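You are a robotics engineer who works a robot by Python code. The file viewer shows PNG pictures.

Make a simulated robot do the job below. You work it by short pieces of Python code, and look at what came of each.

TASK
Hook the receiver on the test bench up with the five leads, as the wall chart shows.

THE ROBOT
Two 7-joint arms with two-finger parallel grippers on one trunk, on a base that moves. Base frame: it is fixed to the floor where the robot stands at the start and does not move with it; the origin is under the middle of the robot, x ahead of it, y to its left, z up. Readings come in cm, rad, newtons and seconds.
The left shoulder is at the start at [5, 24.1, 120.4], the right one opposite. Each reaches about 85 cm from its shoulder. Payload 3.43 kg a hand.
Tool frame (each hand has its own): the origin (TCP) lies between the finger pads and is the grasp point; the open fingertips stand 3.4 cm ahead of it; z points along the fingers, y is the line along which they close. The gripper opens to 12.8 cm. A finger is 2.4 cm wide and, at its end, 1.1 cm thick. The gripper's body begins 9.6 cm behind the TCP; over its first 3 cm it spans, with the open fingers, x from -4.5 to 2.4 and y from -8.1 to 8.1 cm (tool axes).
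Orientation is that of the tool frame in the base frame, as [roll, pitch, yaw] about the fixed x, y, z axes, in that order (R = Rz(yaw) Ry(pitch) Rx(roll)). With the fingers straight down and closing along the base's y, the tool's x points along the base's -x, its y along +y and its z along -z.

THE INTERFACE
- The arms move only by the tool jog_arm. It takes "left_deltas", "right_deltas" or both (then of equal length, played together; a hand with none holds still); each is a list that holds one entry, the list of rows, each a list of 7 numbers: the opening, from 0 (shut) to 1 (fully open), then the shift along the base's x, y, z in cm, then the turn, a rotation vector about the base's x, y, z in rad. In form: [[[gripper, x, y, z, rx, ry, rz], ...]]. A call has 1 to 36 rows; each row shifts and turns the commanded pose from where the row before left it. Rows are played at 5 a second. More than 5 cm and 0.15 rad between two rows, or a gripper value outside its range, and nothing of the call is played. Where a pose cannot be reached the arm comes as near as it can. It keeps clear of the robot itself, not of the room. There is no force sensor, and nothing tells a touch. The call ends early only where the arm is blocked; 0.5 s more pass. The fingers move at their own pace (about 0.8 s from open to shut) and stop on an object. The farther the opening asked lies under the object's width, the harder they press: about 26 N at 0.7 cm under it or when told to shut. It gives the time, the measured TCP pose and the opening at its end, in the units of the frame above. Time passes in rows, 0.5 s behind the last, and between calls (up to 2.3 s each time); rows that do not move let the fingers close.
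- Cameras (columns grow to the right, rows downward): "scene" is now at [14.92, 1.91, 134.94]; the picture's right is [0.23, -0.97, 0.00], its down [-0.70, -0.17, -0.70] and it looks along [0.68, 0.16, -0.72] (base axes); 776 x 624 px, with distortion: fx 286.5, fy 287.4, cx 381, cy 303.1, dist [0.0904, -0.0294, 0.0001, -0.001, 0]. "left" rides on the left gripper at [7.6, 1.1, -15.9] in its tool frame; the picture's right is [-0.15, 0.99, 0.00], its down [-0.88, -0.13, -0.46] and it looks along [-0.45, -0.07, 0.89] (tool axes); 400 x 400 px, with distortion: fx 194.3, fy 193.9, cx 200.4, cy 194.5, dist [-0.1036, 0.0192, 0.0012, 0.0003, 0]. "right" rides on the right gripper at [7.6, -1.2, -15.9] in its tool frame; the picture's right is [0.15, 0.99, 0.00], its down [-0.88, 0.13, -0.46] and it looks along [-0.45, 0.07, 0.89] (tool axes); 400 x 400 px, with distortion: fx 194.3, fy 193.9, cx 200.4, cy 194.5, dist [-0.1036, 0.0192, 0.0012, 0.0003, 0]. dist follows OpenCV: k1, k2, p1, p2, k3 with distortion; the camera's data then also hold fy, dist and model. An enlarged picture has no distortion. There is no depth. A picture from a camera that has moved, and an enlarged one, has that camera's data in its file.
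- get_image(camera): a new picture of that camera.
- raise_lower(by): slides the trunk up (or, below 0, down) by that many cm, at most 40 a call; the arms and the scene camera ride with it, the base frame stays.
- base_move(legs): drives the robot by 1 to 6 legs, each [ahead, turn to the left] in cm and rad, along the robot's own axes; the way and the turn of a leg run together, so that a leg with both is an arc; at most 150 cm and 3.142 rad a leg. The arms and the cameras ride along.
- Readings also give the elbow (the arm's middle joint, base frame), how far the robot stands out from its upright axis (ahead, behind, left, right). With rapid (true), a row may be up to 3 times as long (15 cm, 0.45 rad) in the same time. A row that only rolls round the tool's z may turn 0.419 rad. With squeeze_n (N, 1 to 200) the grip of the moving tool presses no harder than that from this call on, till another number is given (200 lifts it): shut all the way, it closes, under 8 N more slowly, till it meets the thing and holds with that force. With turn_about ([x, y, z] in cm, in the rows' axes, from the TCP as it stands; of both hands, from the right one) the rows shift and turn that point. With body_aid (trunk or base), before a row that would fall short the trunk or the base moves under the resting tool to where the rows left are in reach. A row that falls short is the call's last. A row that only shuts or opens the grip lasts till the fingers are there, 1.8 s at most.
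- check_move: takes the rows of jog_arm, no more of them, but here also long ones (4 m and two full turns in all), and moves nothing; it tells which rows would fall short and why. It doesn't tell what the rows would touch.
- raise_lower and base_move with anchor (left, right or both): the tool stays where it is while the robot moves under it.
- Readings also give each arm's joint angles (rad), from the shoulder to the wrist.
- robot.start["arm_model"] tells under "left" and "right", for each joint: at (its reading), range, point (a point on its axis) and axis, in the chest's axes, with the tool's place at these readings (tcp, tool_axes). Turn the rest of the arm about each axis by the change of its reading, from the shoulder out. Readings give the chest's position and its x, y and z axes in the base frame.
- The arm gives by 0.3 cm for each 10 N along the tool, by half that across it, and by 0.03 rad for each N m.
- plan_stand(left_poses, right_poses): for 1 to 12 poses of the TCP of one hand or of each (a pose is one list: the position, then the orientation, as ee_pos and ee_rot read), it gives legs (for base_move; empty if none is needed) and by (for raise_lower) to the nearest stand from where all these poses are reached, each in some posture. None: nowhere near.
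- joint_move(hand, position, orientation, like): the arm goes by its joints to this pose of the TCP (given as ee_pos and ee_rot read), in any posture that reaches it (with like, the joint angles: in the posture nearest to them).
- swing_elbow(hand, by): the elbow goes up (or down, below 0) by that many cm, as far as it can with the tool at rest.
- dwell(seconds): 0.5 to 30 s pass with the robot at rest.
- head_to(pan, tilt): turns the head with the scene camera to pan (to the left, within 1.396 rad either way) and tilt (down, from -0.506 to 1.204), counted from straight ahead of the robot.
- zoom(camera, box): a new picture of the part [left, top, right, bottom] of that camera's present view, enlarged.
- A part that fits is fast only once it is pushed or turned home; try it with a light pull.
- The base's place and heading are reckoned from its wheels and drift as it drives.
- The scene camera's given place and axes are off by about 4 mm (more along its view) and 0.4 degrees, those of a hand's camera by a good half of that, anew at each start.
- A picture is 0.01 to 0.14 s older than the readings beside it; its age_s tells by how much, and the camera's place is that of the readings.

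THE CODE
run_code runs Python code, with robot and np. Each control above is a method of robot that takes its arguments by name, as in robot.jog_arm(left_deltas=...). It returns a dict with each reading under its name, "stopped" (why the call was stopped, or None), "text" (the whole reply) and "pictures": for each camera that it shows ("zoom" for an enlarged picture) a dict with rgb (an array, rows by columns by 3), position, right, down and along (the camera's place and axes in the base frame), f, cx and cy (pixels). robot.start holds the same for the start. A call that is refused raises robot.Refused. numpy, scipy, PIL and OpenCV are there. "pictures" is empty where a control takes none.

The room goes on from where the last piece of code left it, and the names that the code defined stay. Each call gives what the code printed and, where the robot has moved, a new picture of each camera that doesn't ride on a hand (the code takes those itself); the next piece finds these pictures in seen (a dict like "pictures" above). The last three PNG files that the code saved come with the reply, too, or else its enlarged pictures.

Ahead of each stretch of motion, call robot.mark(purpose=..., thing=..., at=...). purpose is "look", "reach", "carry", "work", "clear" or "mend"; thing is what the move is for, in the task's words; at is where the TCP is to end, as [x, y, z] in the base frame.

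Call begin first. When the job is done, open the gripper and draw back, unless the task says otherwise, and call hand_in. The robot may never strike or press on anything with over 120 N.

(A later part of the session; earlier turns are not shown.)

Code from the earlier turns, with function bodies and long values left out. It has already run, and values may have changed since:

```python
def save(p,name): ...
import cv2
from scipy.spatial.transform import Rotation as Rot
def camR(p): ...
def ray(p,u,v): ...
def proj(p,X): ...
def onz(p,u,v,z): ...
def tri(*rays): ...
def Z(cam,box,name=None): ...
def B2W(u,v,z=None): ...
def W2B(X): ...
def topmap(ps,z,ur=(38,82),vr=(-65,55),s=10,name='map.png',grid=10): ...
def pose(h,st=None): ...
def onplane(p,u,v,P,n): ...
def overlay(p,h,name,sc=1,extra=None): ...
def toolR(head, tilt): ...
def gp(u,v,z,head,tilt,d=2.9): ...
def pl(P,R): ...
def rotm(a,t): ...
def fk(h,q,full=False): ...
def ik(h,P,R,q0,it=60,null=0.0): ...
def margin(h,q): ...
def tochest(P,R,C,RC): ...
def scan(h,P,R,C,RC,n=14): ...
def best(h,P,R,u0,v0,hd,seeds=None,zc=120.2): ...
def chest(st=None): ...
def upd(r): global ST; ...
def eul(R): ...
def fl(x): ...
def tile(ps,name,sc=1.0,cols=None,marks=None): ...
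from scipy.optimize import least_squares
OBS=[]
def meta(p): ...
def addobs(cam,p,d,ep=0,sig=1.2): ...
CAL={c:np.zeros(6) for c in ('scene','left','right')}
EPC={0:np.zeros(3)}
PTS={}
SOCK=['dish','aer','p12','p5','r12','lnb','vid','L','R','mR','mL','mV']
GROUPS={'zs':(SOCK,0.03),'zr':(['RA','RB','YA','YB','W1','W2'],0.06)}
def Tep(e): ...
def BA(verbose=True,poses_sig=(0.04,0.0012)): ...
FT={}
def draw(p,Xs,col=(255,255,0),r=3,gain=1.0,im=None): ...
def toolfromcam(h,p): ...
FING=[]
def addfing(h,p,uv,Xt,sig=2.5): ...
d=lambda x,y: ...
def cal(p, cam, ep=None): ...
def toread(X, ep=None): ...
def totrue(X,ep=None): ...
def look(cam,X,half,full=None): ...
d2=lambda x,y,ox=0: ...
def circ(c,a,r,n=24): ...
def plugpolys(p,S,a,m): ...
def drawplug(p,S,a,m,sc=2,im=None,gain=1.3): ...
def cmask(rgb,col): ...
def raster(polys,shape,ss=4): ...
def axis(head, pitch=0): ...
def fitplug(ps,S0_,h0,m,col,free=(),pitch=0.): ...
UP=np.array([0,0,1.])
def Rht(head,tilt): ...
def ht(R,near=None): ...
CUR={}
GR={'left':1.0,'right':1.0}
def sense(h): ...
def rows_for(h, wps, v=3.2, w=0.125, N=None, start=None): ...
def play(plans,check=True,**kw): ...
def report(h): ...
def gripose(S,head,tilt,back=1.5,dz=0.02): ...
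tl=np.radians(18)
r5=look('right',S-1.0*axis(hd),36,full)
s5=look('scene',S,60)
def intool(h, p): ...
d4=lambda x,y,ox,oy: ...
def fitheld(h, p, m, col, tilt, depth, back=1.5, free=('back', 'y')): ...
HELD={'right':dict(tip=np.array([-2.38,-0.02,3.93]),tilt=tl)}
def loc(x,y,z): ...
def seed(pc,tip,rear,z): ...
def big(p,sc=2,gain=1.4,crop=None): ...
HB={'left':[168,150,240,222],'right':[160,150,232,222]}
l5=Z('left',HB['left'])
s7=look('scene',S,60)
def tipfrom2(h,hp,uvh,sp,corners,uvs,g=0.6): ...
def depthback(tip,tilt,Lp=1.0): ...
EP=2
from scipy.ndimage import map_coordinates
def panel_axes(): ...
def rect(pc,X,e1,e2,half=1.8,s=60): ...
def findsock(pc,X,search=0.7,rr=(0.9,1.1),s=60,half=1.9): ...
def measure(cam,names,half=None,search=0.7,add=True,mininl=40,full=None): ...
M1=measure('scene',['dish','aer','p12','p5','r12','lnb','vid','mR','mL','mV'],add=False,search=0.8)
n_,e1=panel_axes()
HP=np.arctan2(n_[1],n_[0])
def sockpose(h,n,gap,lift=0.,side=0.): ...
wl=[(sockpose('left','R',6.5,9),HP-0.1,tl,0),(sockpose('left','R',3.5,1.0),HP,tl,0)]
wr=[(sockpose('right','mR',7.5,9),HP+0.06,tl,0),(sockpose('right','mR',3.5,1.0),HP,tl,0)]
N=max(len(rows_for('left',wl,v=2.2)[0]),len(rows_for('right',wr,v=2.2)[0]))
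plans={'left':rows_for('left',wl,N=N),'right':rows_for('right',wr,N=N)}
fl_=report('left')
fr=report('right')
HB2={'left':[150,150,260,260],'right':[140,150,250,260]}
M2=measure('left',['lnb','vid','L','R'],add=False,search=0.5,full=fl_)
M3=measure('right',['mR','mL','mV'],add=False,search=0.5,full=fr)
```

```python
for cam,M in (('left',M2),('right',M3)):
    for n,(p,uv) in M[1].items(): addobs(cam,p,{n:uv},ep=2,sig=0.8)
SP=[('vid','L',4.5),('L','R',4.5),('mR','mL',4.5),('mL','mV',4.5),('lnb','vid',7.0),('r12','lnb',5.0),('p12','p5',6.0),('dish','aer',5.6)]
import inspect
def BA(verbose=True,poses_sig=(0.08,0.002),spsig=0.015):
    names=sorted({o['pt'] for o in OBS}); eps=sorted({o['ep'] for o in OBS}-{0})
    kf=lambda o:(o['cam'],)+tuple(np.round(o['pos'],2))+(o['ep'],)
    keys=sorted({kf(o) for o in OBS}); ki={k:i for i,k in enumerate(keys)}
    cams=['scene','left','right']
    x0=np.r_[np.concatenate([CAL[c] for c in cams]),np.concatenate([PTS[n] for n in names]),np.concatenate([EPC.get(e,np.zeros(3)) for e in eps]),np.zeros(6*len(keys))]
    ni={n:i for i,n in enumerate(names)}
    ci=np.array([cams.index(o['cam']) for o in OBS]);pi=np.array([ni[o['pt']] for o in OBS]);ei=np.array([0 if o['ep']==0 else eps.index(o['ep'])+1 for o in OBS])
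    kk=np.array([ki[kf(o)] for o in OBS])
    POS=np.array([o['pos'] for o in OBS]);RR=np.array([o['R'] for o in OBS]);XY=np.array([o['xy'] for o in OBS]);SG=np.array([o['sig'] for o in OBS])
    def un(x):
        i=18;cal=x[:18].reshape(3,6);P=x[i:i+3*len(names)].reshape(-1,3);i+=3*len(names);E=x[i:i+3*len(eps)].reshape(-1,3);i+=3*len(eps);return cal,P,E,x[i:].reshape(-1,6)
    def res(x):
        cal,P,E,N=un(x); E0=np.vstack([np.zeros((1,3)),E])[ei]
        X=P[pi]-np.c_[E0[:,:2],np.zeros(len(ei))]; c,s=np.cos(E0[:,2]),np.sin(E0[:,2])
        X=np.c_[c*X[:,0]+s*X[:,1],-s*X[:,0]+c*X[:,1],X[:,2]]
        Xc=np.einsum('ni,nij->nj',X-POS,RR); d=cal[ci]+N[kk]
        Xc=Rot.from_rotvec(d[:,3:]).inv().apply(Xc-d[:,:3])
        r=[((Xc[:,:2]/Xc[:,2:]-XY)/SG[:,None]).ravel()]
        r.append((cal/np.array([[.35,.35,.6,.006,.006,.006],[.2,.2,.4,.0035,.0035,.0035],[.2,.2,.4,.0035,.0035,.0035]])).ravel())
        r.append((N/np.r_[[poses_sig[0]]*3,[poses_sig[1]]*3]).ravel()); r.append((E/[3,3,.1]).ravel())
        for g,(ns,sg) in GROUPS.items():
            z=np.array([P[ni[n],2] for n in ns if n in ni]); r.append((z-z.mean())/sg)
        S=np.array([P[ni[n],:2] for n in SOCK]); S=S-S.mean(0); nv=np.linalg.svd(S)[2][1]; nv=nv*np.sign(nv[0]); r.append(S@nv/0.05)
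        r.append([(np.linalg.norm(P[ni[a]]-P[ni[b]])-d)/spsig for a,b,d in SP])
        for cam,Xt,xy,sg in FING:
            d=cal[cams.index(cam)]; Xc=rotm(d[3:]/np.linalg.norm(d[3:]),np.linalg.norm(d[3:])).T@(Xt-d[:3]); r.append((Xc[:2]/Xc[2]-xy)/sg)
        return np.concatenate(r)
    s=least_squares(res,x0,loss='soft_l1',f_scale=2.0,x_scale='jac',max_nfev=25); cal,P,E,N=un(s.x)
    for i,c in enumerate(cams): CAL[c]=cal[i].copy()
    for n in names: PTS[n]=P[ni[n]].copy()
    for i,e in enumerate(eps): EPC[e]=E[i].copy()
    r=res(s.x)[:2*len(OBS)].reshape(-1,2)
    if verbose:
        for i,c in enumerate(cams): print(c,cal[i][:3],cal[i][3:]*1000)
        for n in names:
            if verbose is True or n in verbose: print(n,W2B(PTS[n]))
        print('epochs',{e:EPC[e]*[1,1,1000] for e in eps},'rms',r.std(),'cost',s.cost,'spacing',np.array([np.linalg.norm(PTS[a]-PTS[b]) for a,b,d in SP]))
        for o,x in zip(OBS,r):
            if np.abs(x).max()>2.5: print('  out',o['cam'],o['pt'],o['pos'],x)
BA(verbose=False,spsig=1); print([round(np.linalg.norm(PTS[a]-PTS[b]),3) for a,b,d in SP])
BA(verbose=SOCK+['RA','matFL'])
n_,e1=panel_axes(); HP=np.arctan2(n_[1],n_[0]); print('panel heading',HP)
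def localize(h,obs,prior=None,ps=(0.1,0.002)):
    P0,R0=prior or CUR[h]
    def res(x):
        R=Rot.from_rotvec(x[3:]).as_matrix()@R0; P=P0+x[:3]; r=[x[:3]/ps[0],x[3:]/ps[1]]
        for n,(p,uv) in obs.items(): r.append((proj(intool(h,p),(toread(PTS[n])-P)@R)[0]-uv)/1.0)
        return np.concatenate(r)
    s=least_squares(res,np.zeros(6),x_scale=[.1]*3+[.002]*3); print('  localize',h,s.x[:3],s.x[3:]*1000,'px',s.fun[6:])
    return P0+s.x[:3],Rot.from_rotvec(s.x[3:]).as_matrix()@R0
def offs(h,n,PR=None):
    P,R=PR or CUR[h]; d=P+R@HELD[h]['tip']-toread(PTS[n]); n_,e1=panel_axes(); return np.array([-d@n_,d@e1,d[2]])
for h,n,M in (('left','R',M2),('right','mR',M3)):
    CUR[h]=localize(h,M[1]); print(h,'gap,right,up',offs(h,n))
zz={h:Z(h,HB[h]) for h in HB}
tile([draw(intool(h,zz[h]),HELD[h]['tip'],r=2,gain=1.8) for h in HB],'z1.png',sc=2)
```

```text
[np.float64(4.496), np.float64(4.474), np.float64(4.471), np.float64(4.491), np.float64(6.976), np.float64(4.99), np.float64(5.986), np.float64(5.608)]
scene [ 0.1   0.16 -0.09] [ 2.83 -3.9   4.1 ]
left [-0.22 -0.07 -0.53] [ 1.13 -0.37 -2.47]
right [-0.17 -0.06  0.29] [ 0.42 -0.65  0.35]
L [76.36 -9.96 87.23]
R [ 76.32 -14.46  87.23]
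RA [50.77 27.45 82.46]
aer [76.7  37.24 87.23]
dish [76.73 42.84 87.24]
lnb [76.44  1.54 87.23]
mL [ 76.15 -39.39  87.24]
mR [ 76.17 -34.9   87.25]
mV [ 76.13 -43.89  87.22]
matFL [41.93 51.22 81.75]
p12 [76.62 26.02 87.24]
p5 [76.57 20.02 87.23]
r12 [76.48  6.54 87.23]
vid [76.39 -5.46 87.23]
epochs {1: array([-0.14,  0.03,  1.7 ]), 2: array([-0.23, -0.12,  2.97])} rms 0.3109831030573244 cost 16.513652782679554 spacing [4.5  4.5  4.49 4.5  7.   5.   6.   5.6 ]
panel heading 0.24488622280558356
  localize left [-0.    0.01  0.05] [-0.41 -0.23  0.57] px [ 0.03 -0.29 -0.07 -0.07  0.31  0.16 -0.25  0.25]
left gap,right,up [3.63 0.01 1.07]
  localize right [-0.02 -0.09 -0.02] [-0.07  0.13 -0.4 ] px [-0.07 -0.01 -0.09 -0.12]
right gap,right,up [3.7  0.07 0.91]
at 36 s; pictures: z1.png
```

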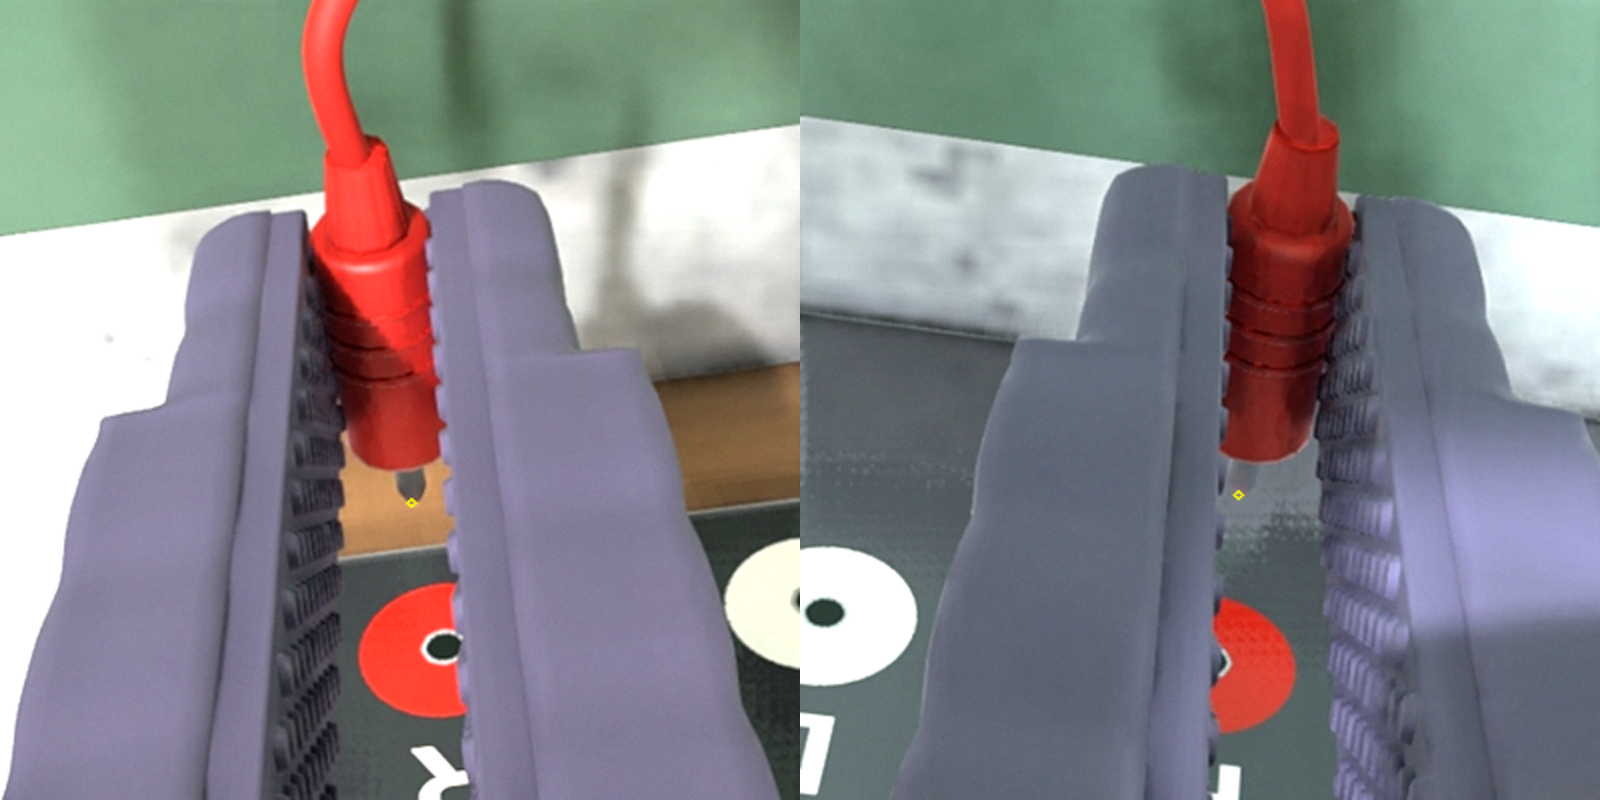

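```python
def goto_sock(h,n,gaps,N=None,v=1.0,g=0):
    return rows_for(h,[(sockpose(h,n,*(x if isinstance(x,tuple) else (x,))),HP,HELD[h]['tilt'],g) for x in gaps],v=v,N=N)
plans={'left':goto_sock('left','R',[1.4,0.45],N=5),'right':goto_sock('right','mR',[1.4,0.45],N=5)}
robot.mark(purpose='carry',thing='red lead',at=fl(sockpose('left','R',-1)))
play(plans,check=False)
def check(h,n,others,name=None,search=0.4,add=False):
    full=report(h); M=measure(h,[n]+others,add=add,search=search,full=full,mininl=22)
    CUR[h]=localize(h,M[1]); print(h,'gap,right,up',offs(h,n))
    c=proj(intool(h,full),HELD[h]['tip'])[0]; z=Z(h,[c[0]-25,c[1]-28,c[0]+25,c[1]+22]); t=intool(h,z); P,R=CUR[h]
    im=big(z,1.5,1.4)
    for X,col in ((HELD[h]['tip'],(255,255,0)),((toread(PTS[n])-P)@R,(0,255,0))):
        u,v=(proj(t,X)[0]+.5)*1.5-.5; cv2.circle(im,(int(u*16),int(v*16)),32,col,1,cv2.LINE_AA,4)
    return im,M
i1,M2=check('left','R',['L','vid','lnb']); i2,M3=check('right','mR',['mL','mV'])
tile([i1,i2],'z1.png'); tile(M2[0]+M3[0],'z2.png',cols=4)
```

```text
left cam-tgt [ 0.02 -0.06 -0.03] [-0.07 -0.06 -0.48] read-tgt [0.1  0.06 0.13] [-1.75  0.76 -2.78] gap 1.04 q [ 1.67 -0.16 -2.03  1.04  1.58 -1.16  1.44]
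left R off right,up [0.1  0.22] r 0.838 20
left L off right,up [ 0.06 -0.03] r 1.061 72
left vid off right,up [ 0.06 -0.03] r 1.069 72
left lnb off right,up [ 0.06 -0.04] r 1.061 72
  localize left [-0.02  0.05  0.03] [ 0.49  0.08 -0.12] px [ 0.06 -0.03 -0.05 -0.2   0.11  0.28]
left gap,right,up [0.45 0.   0.  ]
right cam-tgt [0.12 0.13 0.3 ] [ 3.35 -2.41  2.57] read-tgt [0.05 0.01 0.19] [ 4.   -1.93  0.82] gap 1.08 q [ 1.4   0.76 -1.54  1.41  1.31 -1.18  0.49]
right mR off right,up [-0.15  0.41] r 0.937 19
right mL off right,up [-0.16  0.29] r 1.056 72
right mV off right,up [-0.19  0.28] r 1.054 72
  localize right [-0.1  -0.15 -0.14] [-0.    0.4  -0.32] px [-0.41 -0.51  0.23  0.12]
right gap,right,up [0.42 0.01 0.17]
at 37 s; pictures: scene, z1.png, z2.png
```

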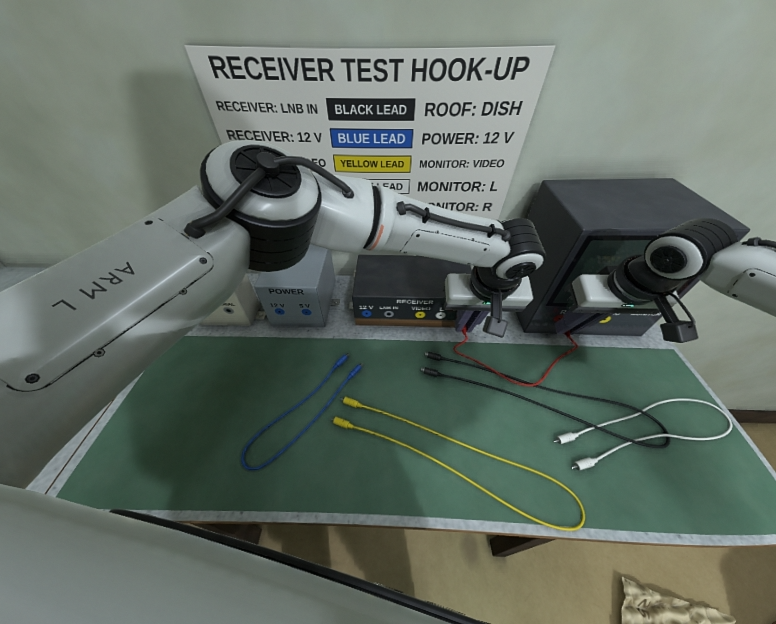

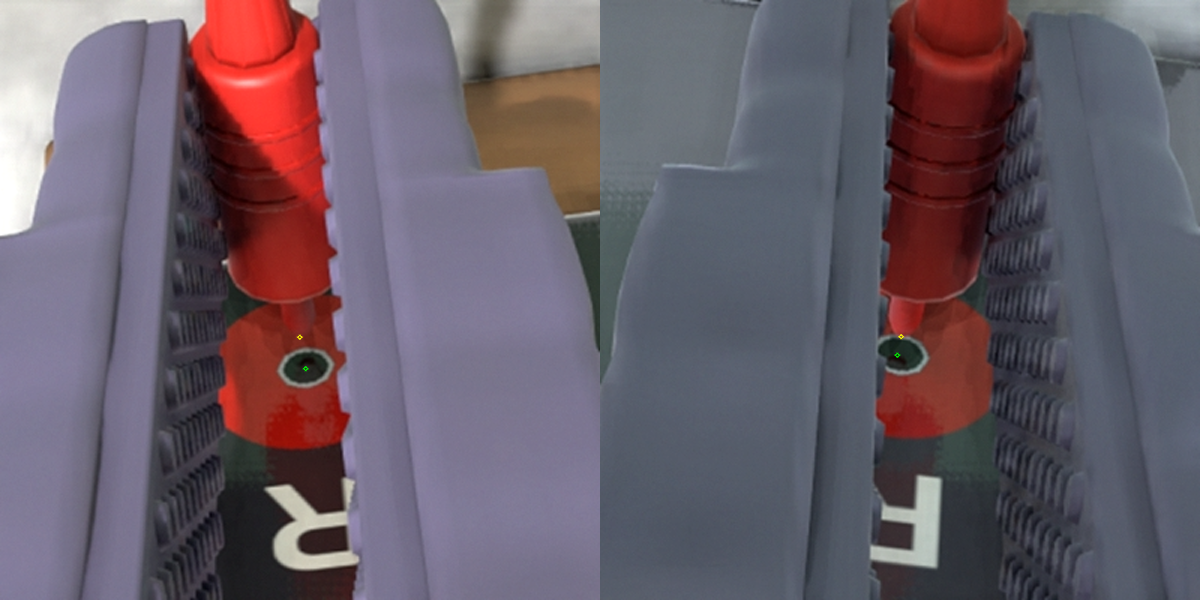

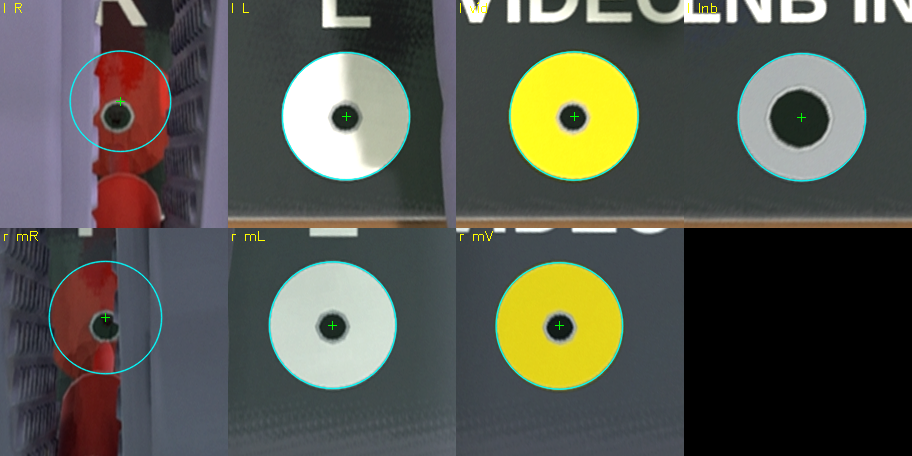

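```python
plans={'left':goto_sock('left','R',[-0.35],N=4),'right':goto_sock('right','mR',[0.2],N=4)}
robot.mark(purpose='work',thing='red lead into receiver R',at=fl(sockpose('left','R',-1)))
play(plans,check=False)
def check(h,n,others,search=0.4,add=False):
    tgt=CUR[h]; full=report(h); M=measure(h,others,add=add,search=search,full=full,mininl=30)
    # prior: mean of commanded pose, camera pose and TCP reading
    P2,R2_=pose(h); Pm=(CUR[h][0]+P2+tgt[0])/3; Rm=Rot.from_matrix([CUR[h][1],R2_,tgt[1]]).mean().as_matrix()
    CUR[h]=localize(h,M[1],prior=(Pm,Rm),ps=(0.08,0.0015)); print('>>',h,'gap,right,up',offs(h,n),' aimed',offs(h,n,tgt))
    c=proj(intool(h,full),HELD[h]['tip'])[0]; z=Z(h,[c[0]-25,c[1]-32,c[0]+25,c[1]+18]); t=intool(h,z); P,R=CUR[h]
    im=big(z,1.5,1.4)
    for X,col in ((HELD[h]['tip'],(255,255,0)),((toread(PTS[n])-P)@R,(0,255,0))):
        u,v=(proj(t,X)[0]+.5)*1.5-.5; cv2.circle(im,(int(u*16),int(v*16)),32,col,1,cv2.LINE_AA,4)
    return im,M,tgt
i1,M2,T1=check('left','R',['L','vid','lnb']); i2,M3,T2=check('right','mR',['mL','mV'])
tile([i1,i2],'z1.png')
```

```text
left cam-tgt [-0.38 -0.21  0.06] [-1.05  9.76 -2.57] read-tgt [-0.23  0.02 -0.01] [ 0.62 11.66 -0.2 ] gap 1.04 q [ 1.66 -0.17 -2.02  1.01  1.59 -1.17  1.41]
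left L off right,up [0.07 0.07] r 1.061 72
left vid off right,up [0.09 0.06] r 1.064 72
left lnb off right,up [0.12 0.07] r 1.058 72
  localize left [-0.19 -0.07 -0.02] [0.44 0.36 0.72] px [-0.93 -0.42 -0.02 -0.04  0.88 -0.02]
>> left gap,right,up [ 0.09  0.03 -0.03]  aimed [-0.35  0.   -0.  ]
right cam-tgt [-0.08  0.03  0.07] [ 2.86 -3.51  1.39] read-tgt [-0.  -0.  -0.1] [ 2.16 -2.39  0.2 ] gap 1.08 q [ 1.39  0.75 -1.54  1.4   1.31 -1.18  0.48]
right mL off right,up [-0.03  0.12] r 1.066 72
right mV off right,up [-0.03  0.12] r 1.066 72
  localize right [-0.03 -0.   -0.05] [ 0.09  0.12 -0.04] px [-0.13 -0.12  0.16 -0.03]
>> right gap,right,up [ 0.25 -0.03 -0.05]  aimed [0.2 0.  0. ]
at 39 s; pictures: scene, z1.png
```

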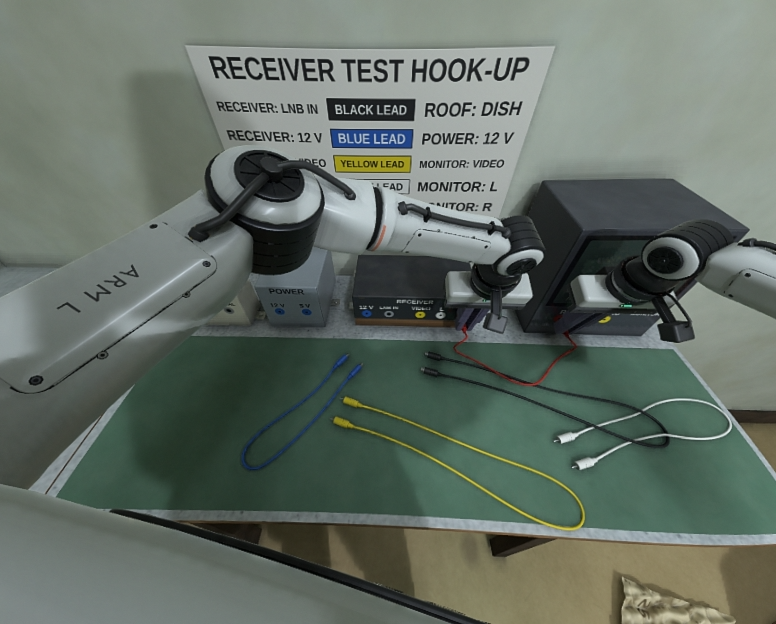

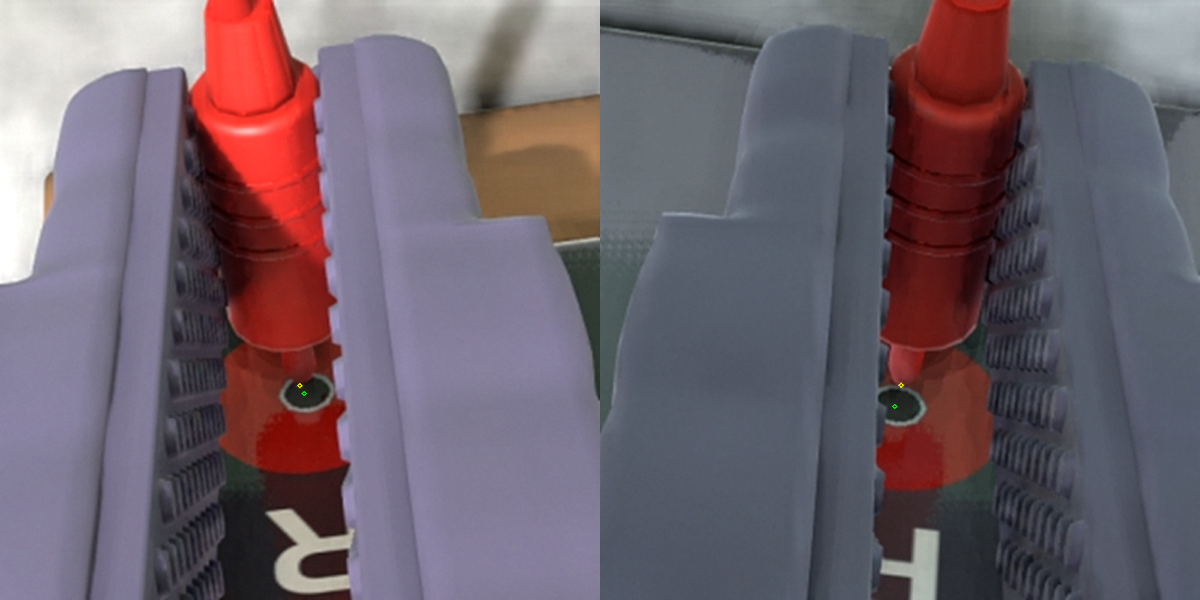

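```python
def closeup(h,half=10,dy=0,gain=1.8):
    t=intool(h,fl_ if h=='left' else fr); c=proj(t,HELD[h]['tip'])[0]
    z=Z(h,[c[0]-33,c[1]-33,c[0]+33,c[1]+33]); tz=intool(h,z); u,v=np.round(proj(tz,HELD[h]['tip'])[0]).astype(int); k=int(half*6)
    ims=[z['rgb'].astype(float)]+[Z(h,[c[0]-33,c[1]-33,c[0]+33,c[1]+33])['rgb'].astype(float) for _ in range(2)]
    im=np.mean(ims,0)[v-k+dy:v+k+dy,u-k:u+k]; im=255*np.clip(im*gain/255,0,1)**0.8
    return cv2.resize(im.astype(np.uint8),None,fx=5,fy=5,interpolation=cv2.INTER_CUBIC),tz,(u-k,v-k+dy)
cl,tzl,ol=closeup('left'); cr,tzr,orr=closeup('right'); tile([cl,cr],'z1.png')
s8=look('scene',toread(PTS['R']),64); s9=look('scene',toread(PTS['mR']),64)
tile([big(s8,3,1.6,(288,214,488,414)),big(s9,3,1.6,(288,214,488,414))],'z2.png')
```

```text
at 39 s; pictures: z1.png, z2.png
```

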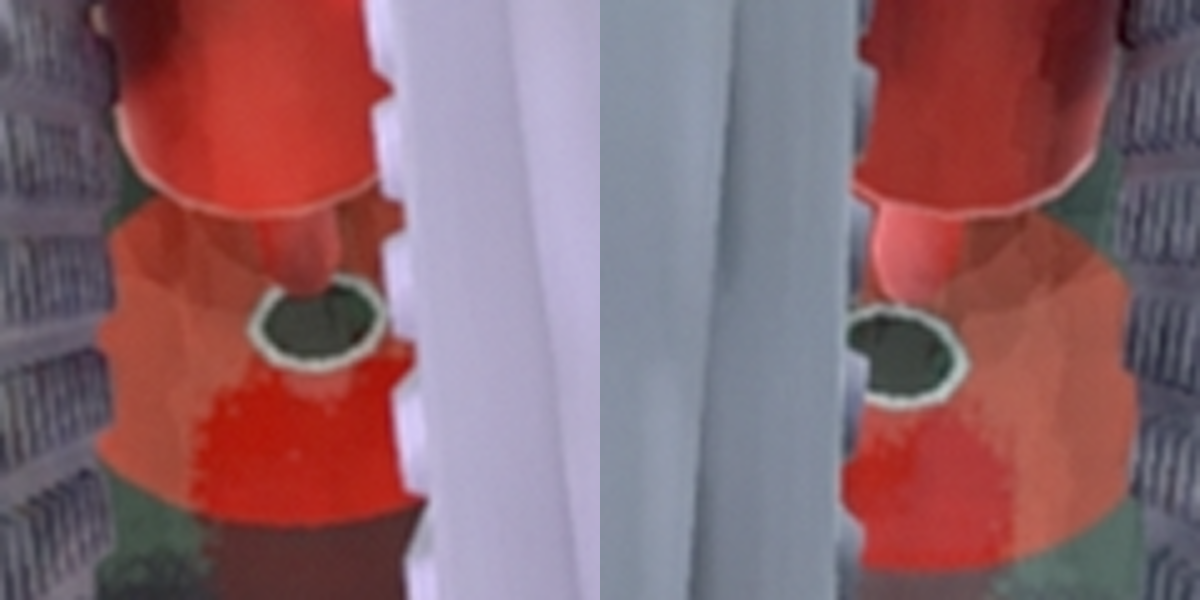

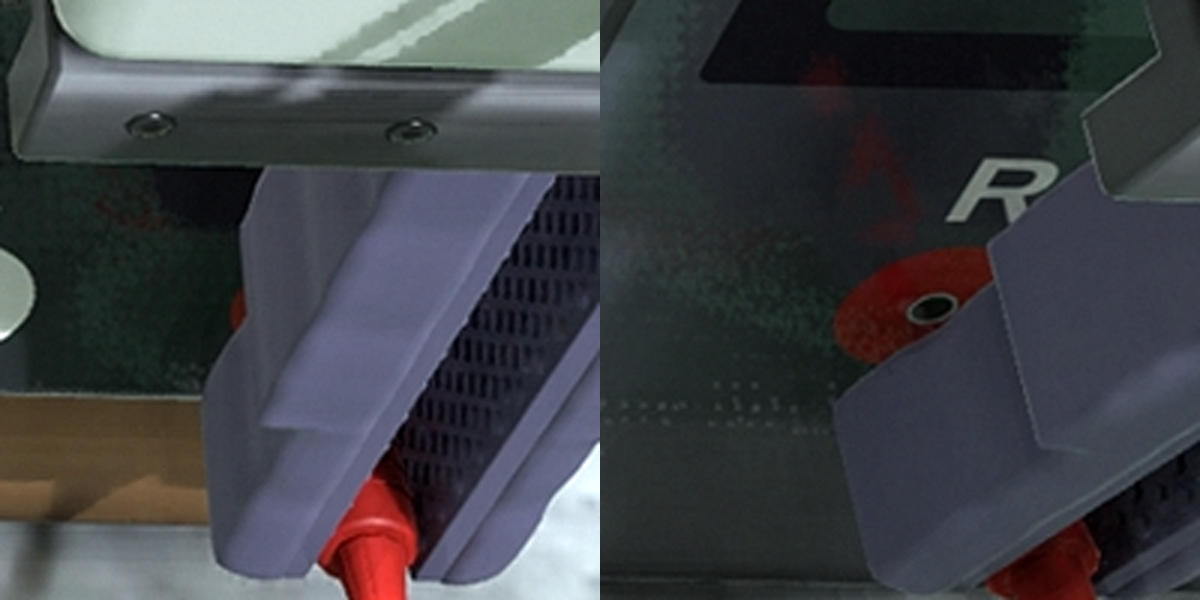

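```python
FING=[]
w=1.15;g=6.39+0.082;zt_=3.37
d15=lambda x,y:((x+.5)/1.5-.5,(y+.5)/1.5-.5)
addfing('left',FT['l1'],d15(289,165),[w,-g,zt_]);addfing('left',FT['l1'],d15(341,347),[-w,-g,zt_])
addfing('left',FT['l2'],d15(205,160),[w,g,zt_]);addfing('left',FT['l2'],d15(205,352),[-w,g,zt_])
addfing('right',FT['r1'],d15(374,138),[w,-g,zt_]);addfing('right',FT['r1'],d15(375,348),[-w,-g,zt_])
addfing('right',FT['r2'],d15(286,158),[w,g,zt_]);addfing('right',FT['r2'],d15(227,343),[-w,g,zt_])
for cam,M in (('left',M2),('right',M3)):
    for n,(p,uv) in M[1].items(): addobs(cam,p,{n:uv},ep=2,sig=0.8)
BA(verbose=SOCK+['RA','matFL'])
n_,e1=panel_axes(); HP=np.arctan2(n_[1],n_[0]); print('panel heading',HP)
tipL=tipfrom2('left',l5,d2(413,502),s7,[d4(518,390,260,200),d4(627,518,260,200)],d4(429,560,260,200))
tipR=tipfrom2('right',r5,d2(363,530),s5,[d4(668,487,240,180),d4(497,472,240,180)],d4(578,657,240,180))
print(tipL,depthback(tipL,tl),tipR,depthback(tipR,tl))
a0=np.array([-np.cos(tl),0,np.sin(tl)])
HELD['left']['tip']=tipL-0.05*a0; HELD['right']['tip']=tipR-0.05*a0
for h,n,M in (('left','R',M2),('right','mR',M3)):
    sense(h); CUR[h]=localize(h,M[1]); print(h,'gap,right,up',offs(h,n))
```

```text
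scene [ 0.07  0.09 -0.25] [ 3.82 -3.41  4.24]
left [-0.22 -0.07 -0.75] [-0.29 -0.7  -2.08]
right [-0.19 -0.07  0.07] [-1.09 -0.06  0.55]
L [76.41 -9.98 87.42]
R [ 76.37 -14.47  87.42]
RA [50.83 27.47 82.58]
aer [76.76 37.24 87.41]
dish [76.78 42.84 87.42]
lnb [76.49  1.52 87.41]
mL [ 76.2  -39.41  87.42]
mR [ 76.21 -34.92  87.44]
mV [ 76.17 -43.92  87.41]
matFL [41.97 51.29 81.88]
p12 [76.67 26.02 87.42]
p5 [76.62 20.02 87.41]
r12 [76.53  6.52 87.42]
vid [76.44 -5.47 87.41]
epochs {1: array([-0.11, -0.03,  2.55]), 2: array([-0.1 , -0.14,  3.53])} rms 0.2986578674360317 cost 17.46343018761393 spacing [4.5  4.5  4.49 4.5  7.   5.   6.   5.6 ]
panel heading 0.24422722956765072
shift [[ 0.16 -2.46]
 [ 1.53  0.17]] err [0.012421417293146343, 0.012421417293145207]
shift [[-0.78 -0.42]
 [ 1.28 -0.33]] err [0.00788652100770364, 0.007886521007715037]
[-2.44 -0.02  3.88] (np.float64(0.29982662699690055), np.float64(1.4728076734583526)) [-2.39 -0.03  3.91] (np.float64(0.2540783631598279), np.float64(1.4342542406598584))
  localize left [-0.03  0.03  0.02] [0.18 0.03 0.19] px [-0.03 -0.05  0.03  0.1   0.09 -0.06]
left gap,right,up [ 0.08  0.06 -0.1 ]
  localize right [-0.01 -0.01 -0.06] [0.17 0.14 0.02] px [-0.34 -0.09  0.34  0.  ]
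right gap,right,up [ 0.22 -0.05 -0.13]
at 39 s; pictures: none, as the robot has not moved
```

```python
def steps(h,lst,g=None):
    n_,e1=panel_axes(); return np.array([np.r_[GR[h] if g is None else g,f*n_+r*e1+u*UP,0,0,0] for f,r,u in lst])
def jog(**kw):
    sq=kw.pop('squeeze_n',None); a={h+'_deltas':[np.array(r,float).tolist()] for h,r in kw.items()}
    if sq: a['squeeze_n']=sq
    r=upd(robot.jog_arm(**a))
    for h,rw in kw.items():
        rw=np.array(rw,float); GR[h]=float(rw[-1,0]); CUR[h]=(CUR[h][0]+rw[:,1:4].sum(0),CUR[h][1])
    return r
robot.mark(purpose='work',thing='red lead into receiver R',at=fl(sockpose('left','R',-1)))
n_,e1=panel_axes(); CUR['left']=(CUR['left'][0]+0.39*n_,T1[1])
jog(left=steps('left',[(-0.3,0,0),(-0.22,-0.03,0.14)]),right=steps('right',[(0,0.02,0.1),(0.05,0.02,0.08)]))
i1,M2,T1=check('left','R',['L','vid','lnb']); i2,M3,T2=check('right','mR',['mL','mV'])
cl,tzl,ol=closeup('left'); cr,tzr,orr=closeup('right'); tile([cl,cr],'z1.png')
```

```text
left cam-tgt [-0.01  0.1  -0.08] [-0.9   0.33 -2.38] read-tgt [-0.02  0.09 -0.  ] [-2.67  0.53 -3.09] gap 1.04 q [ 1.67 -0.16 -2.04  1.04  1.59 -1.15  1.43]
left L off right,up [-0.09 -0.16] r 1.070 72
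left vid off right,up [-0.11 -0.16] r 1.075 72
left lnb off right,up [-0.13 -0.15] r 1.067 72
  localize left [ 0.08 -0.02  0.04] [ 0.08 -0.12 -0.3 ] px [ 0.02  0.11 -0.02  0.11 -0.09  0.06]
>> left gap,right,up [0.1  0.01 0.09]  aimed [0.18 0.03 0.07]
right cam-tgt [0.18 0.17 0.01] [-1.81 -0.79 -1.68] read-tgt [ 0.27  0.12 -0.17] [-0.87  0.98 -1.21] gap 1.08 q [ 1.39  0.75 -1.53  1.39  1.31 -1.18  0.48]
right mL off right,up [-0.12  0.09] r 1.061 72
right mV off right,up [-0.13  0.09] r 1.060 72
  localize right [ 0.02 -0.05  0.02] [-0.1  -0.06 -0.05] px [-0.11  0.01 -0.05  0.03]
>> right gap,right,up [-0.   -0.01  0.01]  aimed [ 0.17 -0.01  0.05]
at 40 s; pictures: scene, z1.png
```

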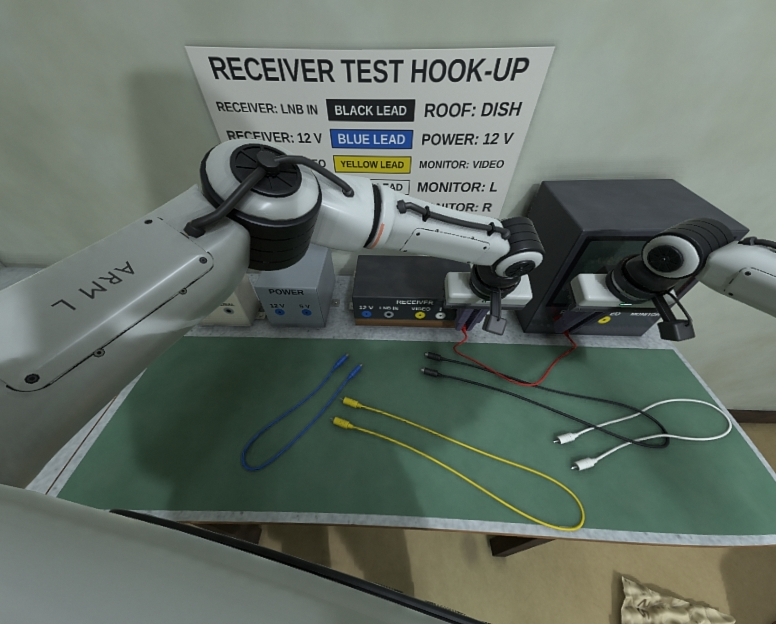

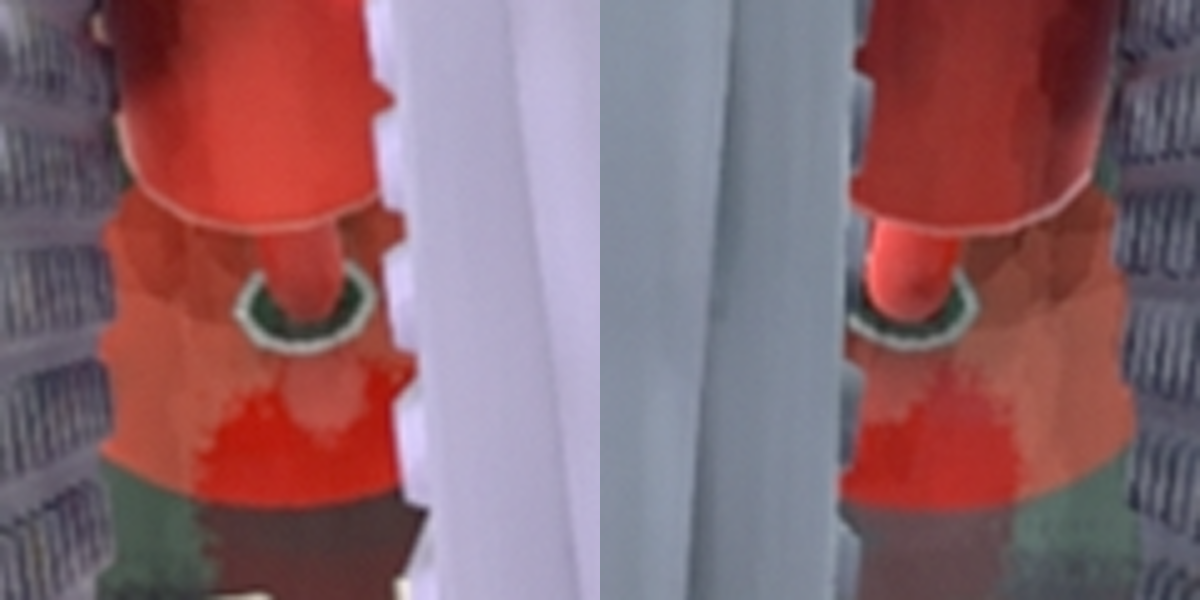

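```python
robot.mark(purpose='work',thing='red lead into receiver R and monitor R',at=fl(sockpose('left','R',-1)))
jog(left=steps('left',[(0.15,0,0),(0.2,0,0),(0.15,0,0)]),right=steps('right',[(0.12,0,0),(0.16,0,0),(0.12,0,0)]))
i1,M2,T1=check('left','R',['L','vid','lnb']); i2,M3,T2=check('right','mR',['mL','mV'])
cl,tzl,ol=closeup('left'); cr,tzr,orr=closeup('right'); tile([cl,cr],'z1.png')
```

```text
left cam-tgt [-0.09 -0.02 -0.03] [3.55 5.79 1.39] read-tgt [-0.26  0.02  0.07] [3.43 4.69 0.93] gap 1.04 q [ 1.66 -0.17 -2.03  1.    1.6  -1.16  1.41]
left L off right,up [-0.01  0.05] r 1.058 72
left vid off right,up [0.01 0.05] r 1.063 72
left lnb off right,up [0.03 0.06] r 1.058 72
  localize left [-0.04 -0.06 -0.02] [0.1  0.11 0.05] px [-0.26 -0.19 -0.12 -0.05  0.24  0.11]
>> left gap,right,up [-0.23  0.02  0.07]  aimed [-0.4   0.01  0.09]
right cam-tgt [-0.09 -0.05  0.06] [-1.88  3.14  0.79] read-tgt [-0.18  0.01 -0.09] [-0.6   3.89 -1.2 ] gap 1.08 q [ 1.39  0.74 -1.53  1.37  1.32 -1.18  0.47]
right mL off right,up [0.02 0.13] r 1.056 72
right mV off right,up [-0.    0.13] r 1.056 72
  localize right [-0.04 -0.02 -0.01] [-0.09  0.04 -0.08] px [ 0.3  -0.18 -0.32  0.07]
>> right gap,right,up [-0.26 -0.   -0.02]  aimed [-0.4  -0.01  0.01]
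at 41 s; pictures: scene, z1.png
```

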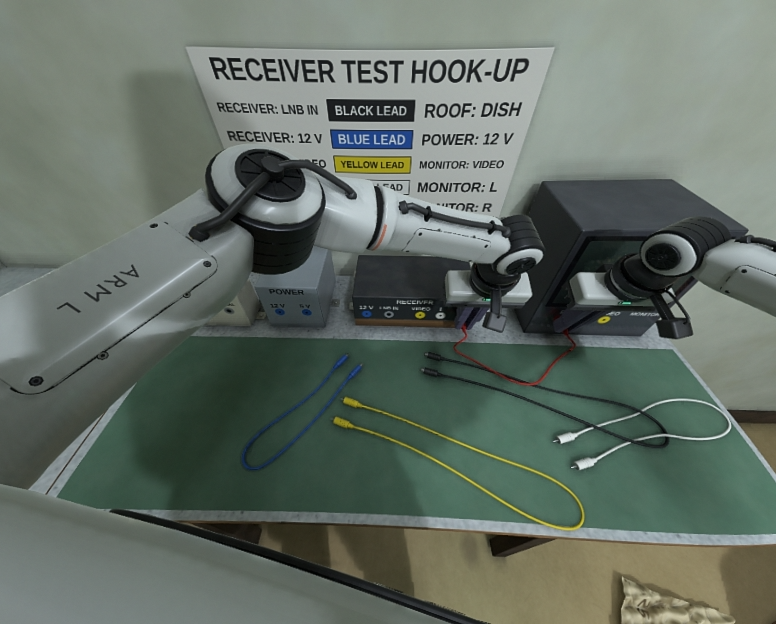

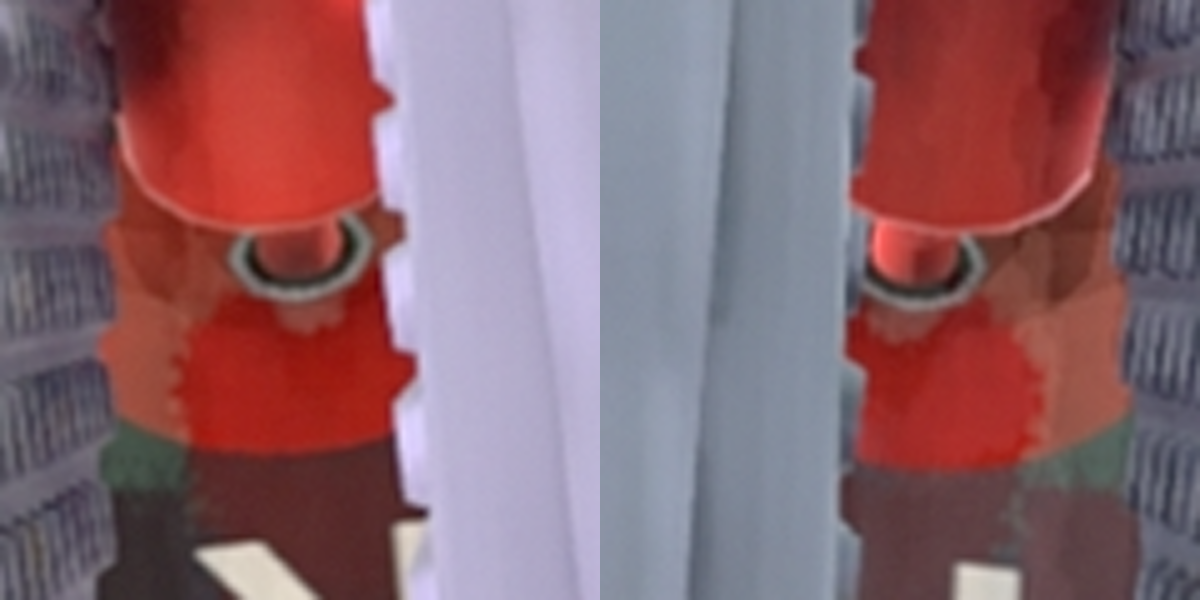

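```python
CUR['left']=T1;CUR['right']=T2
jog(left=steps('left',[(0.2,0,0),(0.3,0,0),(0.3,0,0),(0.2,0,0)]),right=steps('right',[(0.2,0,0),(0.3,0,0),(0.3,0,0),(0.2,0,0)]))
i1,M2,T1=check('left','R',['L','vid','lnb']); i2,M3,T2=check('right','mR',['mL','mV'])
cl,tzl,ol=closeup('left'); cr,tzr,orr=closeup('right'); tile([cl,cr],'z1.png'); tile([i1,i2],'z2.png')
```

```text
left cam-tgt [-0.51 -0.06 -0.09] [ 1.22 10.3  -1.2 ] read-tgt [-0.45 -0.09  0.09] [ 1.07 10.29 -1.38] gap 1.04 q [ 1.65 -0.17 -2.03  0.96  1.61 -1.16  1.36]
left L off right,up [-0.08 -0.15] r 1.066 72
left vid off right,up [-0.09 -0.13] r 1.071 72
left lnb off right,up [-0.1  -0.13] r 1.064 72
  localize left [-0.12 -0.06 -0.01] [0.2  0.2  0.61] px [-0.5  -0.02 -0.19 -0.21  0.62 -0.07]
>> left gap,right,up [-0.92  0.    0.06]  aimed [-1.4   0.01  0.09]
right cam-tgt [-0.45 -0.09  0.  ] [-4.17 11.17 -1.56] read-tgt [-0.42 -0.08  0.1 ] [-4.55 11.15 -2.87] gap 1.08 q [ 1.4   0.7  -1.53  1.32  1.33 -1.19  0.45]
right mL off right,up [-0.01 -0.05] r 1.064 72
right mV off right,up [-0.01 -0.05] r 1.062 72
  localize right [-0.1  -0.06 -0.05] [-0.05  0.16 -0.28] px [ 0.43 -0.26 -0.48 -0.08]
>> right gap,right,up [-0.97  0.01 -0.03]  aimed [-1.4  -0.01  0.01]
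at 42 s; pictures: scene, z1.png, z2.png
```

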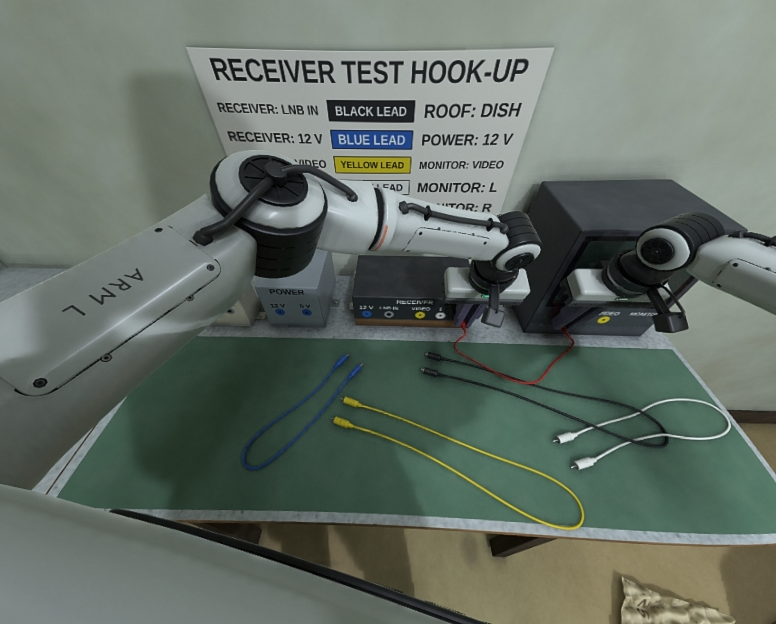

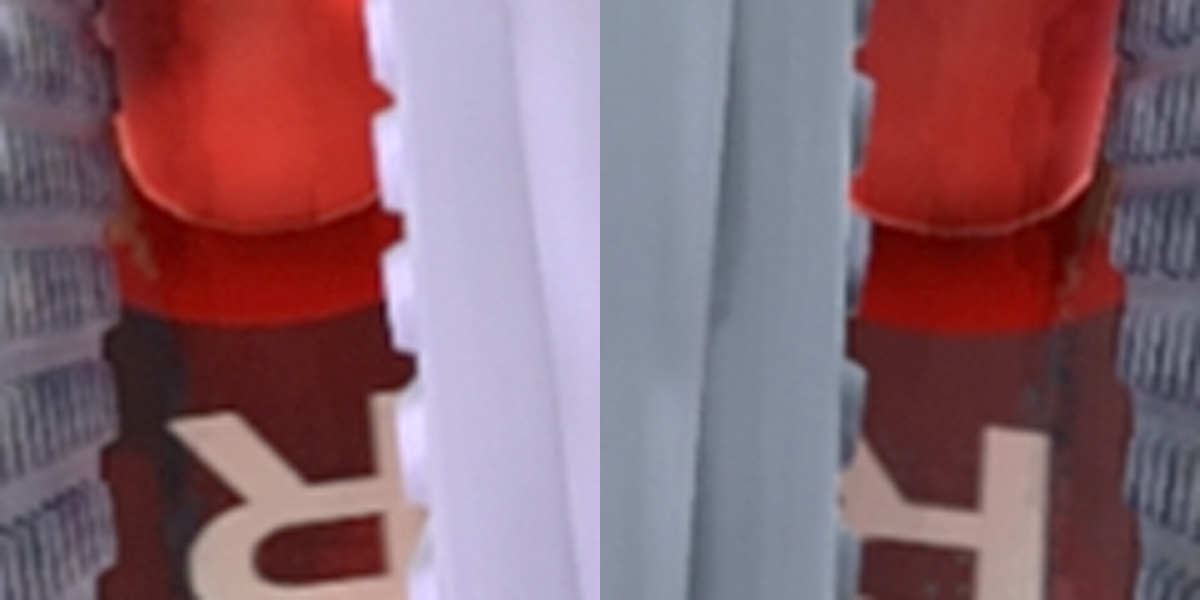

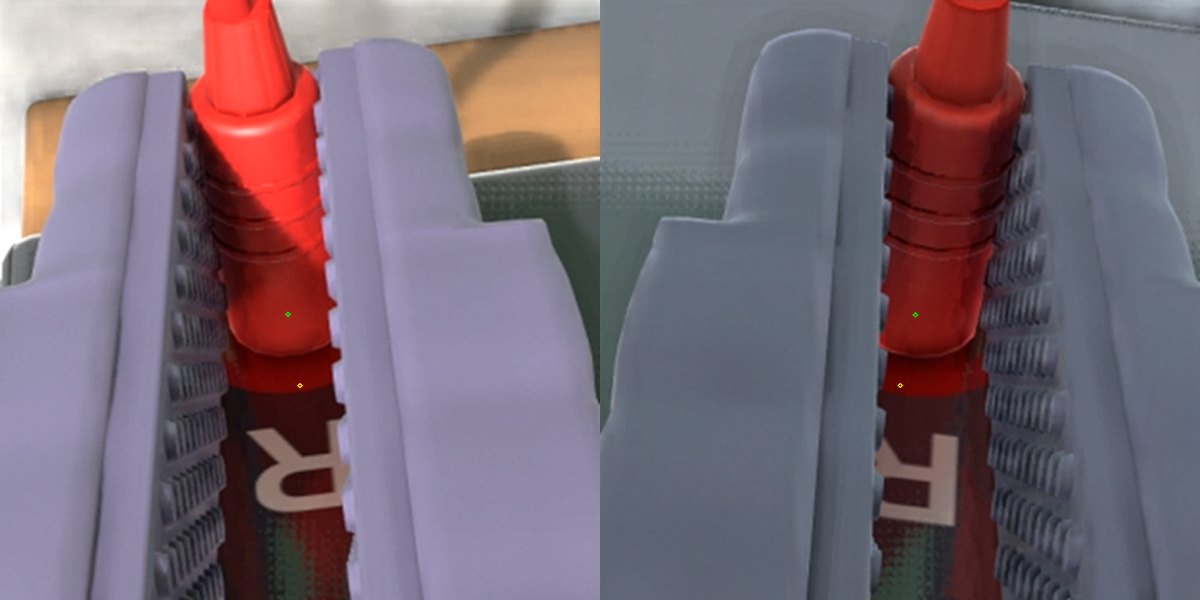

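```python
CUR['left']=T1;CUR['right']=T2
jog(left=steps('left',[(0.15,0,0)]),right=steps('right',[(0.15,0,0)]))
i1,M2,T1=check('left','R',['L','vid','lnb']); i2,M3,T2=check('right','mR',['mL','mV'])
c1,_,_=closeup('left'); c2,_,_=closeup('right')
CUR['left']=T1;CUR['right']=T2
robot.mark(purpose='work',thing='light pull on the red plugs',at=fl(sockpose('left','R',-0.8)))
jog(left=steps('left',[(-0.3,0,0),(-0.3,0,0),(-0.17,0,0)]),right=steps('right',[(-0.3,0,0),(-0.3,0,0),(-0.14,0,0)]))
i1,M2,T1=check('left','R',['L','vid','lnb']); i2,M3,T2=check('right','mR',['mL','mV'])
c3,_,_=closeup('left'); c4,_,_=closeup('right'); tile([c1[100:450],c2[100:450],c3[100:450],c4[100:450]],'z1.png',cols=2)
```

```text
left cam-tgt [-0.55 -0.13 -0.03] [ 0.01 11.72 -0.58] read-tgt [-0.58 -0.13  0.1 ] [ 0.84 11.26 -1.39] gap 1.04 q [ 1.65 -0.18 -2.02  0.95  1.61 -1.17  1.36]
left L off right,up [-0.01 -0.01] r 1.058 72
left vid off right,up [0.01 0.  ] r 1.064 72
left lnb off right,up [ 0.04 -0.01] r 1.057 72
  localize left [-0.2  -0.05 -0.02] [0.4  0.35 0.78] px [-0.59 -0.19 -0.31 -0.38  0.9   0.09]
>> left gap,right,up [-0.94 -0.    0.06]  aimed [-1.55  0.01  0.09]
right cam-tgt [-0.66 -0.07 -0.02] [-6.04 14.74 -0.78] read-tgt [-0.54 -0.1   0.12] [-5.76 16.   -1.87] gap 1.08 q [ 1.4   0.7  -1.53  1.31  1.33 -1.2   0.44]
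right mL off right,up [-0.07 -0.14] r 1.066 72
right mV off right,up [-0.06 -0.13] r 1.067 72
  localize right [-0.13 -0.09 -0.04] [-0.08  0.18 -0.49] px [ 0.71 -0.1  -0.83 -0.32]
>> right gap,right,up [-0.96  0.01 -0.03]  aimed [-1.55 -0.01  0.01]
left cam-tgt [ 0.09 -0.06 -0.07] [0.05 0.28 0.54] read-tgt [0.13 0.06 0.06] [ 0.76 -1.12 -1.35] gap 1.04 q [ 1.66 -0.17 -2.03  0.98  1.59 -1.16  1.39]
left L off right,up [ 0.06 -0.11] r 1.065 72
left vid off right,up [ 0.05 -0.1 ] r 1.070 72
left lnb off right,up [ 0.04 -0.12] r 1.063 72
  localize left [0.01 0.01 0.02] [ 0.09 -0.01  0.04] px [ 0.23  0.27 -0.38 -0.32  0.18  0.13]
>> left gap,right,up [-0.87  0.02  0.1 ]  aimed [-0.78  0.01  0.09]
right cam-tgt [ 0.07  0.01 -0.03] [-3.91  1.05 -0.43] read-tgt [0.12 0.07 0.08] [-4.22  1.96 -5.5 ] gap 1.08 q [ 1.39  0.72 -1.52  1.34  1.32 -1.19  0.46]
right mL off right,up [ 0.02 -0.07] r 1.062 72
right mV off right,up [ 0.03 -0.07] r 1.063 72
  localize right [0.02 0.01 0.01] [-0.05 -0.05  0.11] px [-0.05 -0.06  0.05  0.15]
>> right gap,right,up [-0.9  -0.01  0.04]  aimed [-0.81 -0.01  0.01]
at 43 s; pictures: scene, z1.png
```

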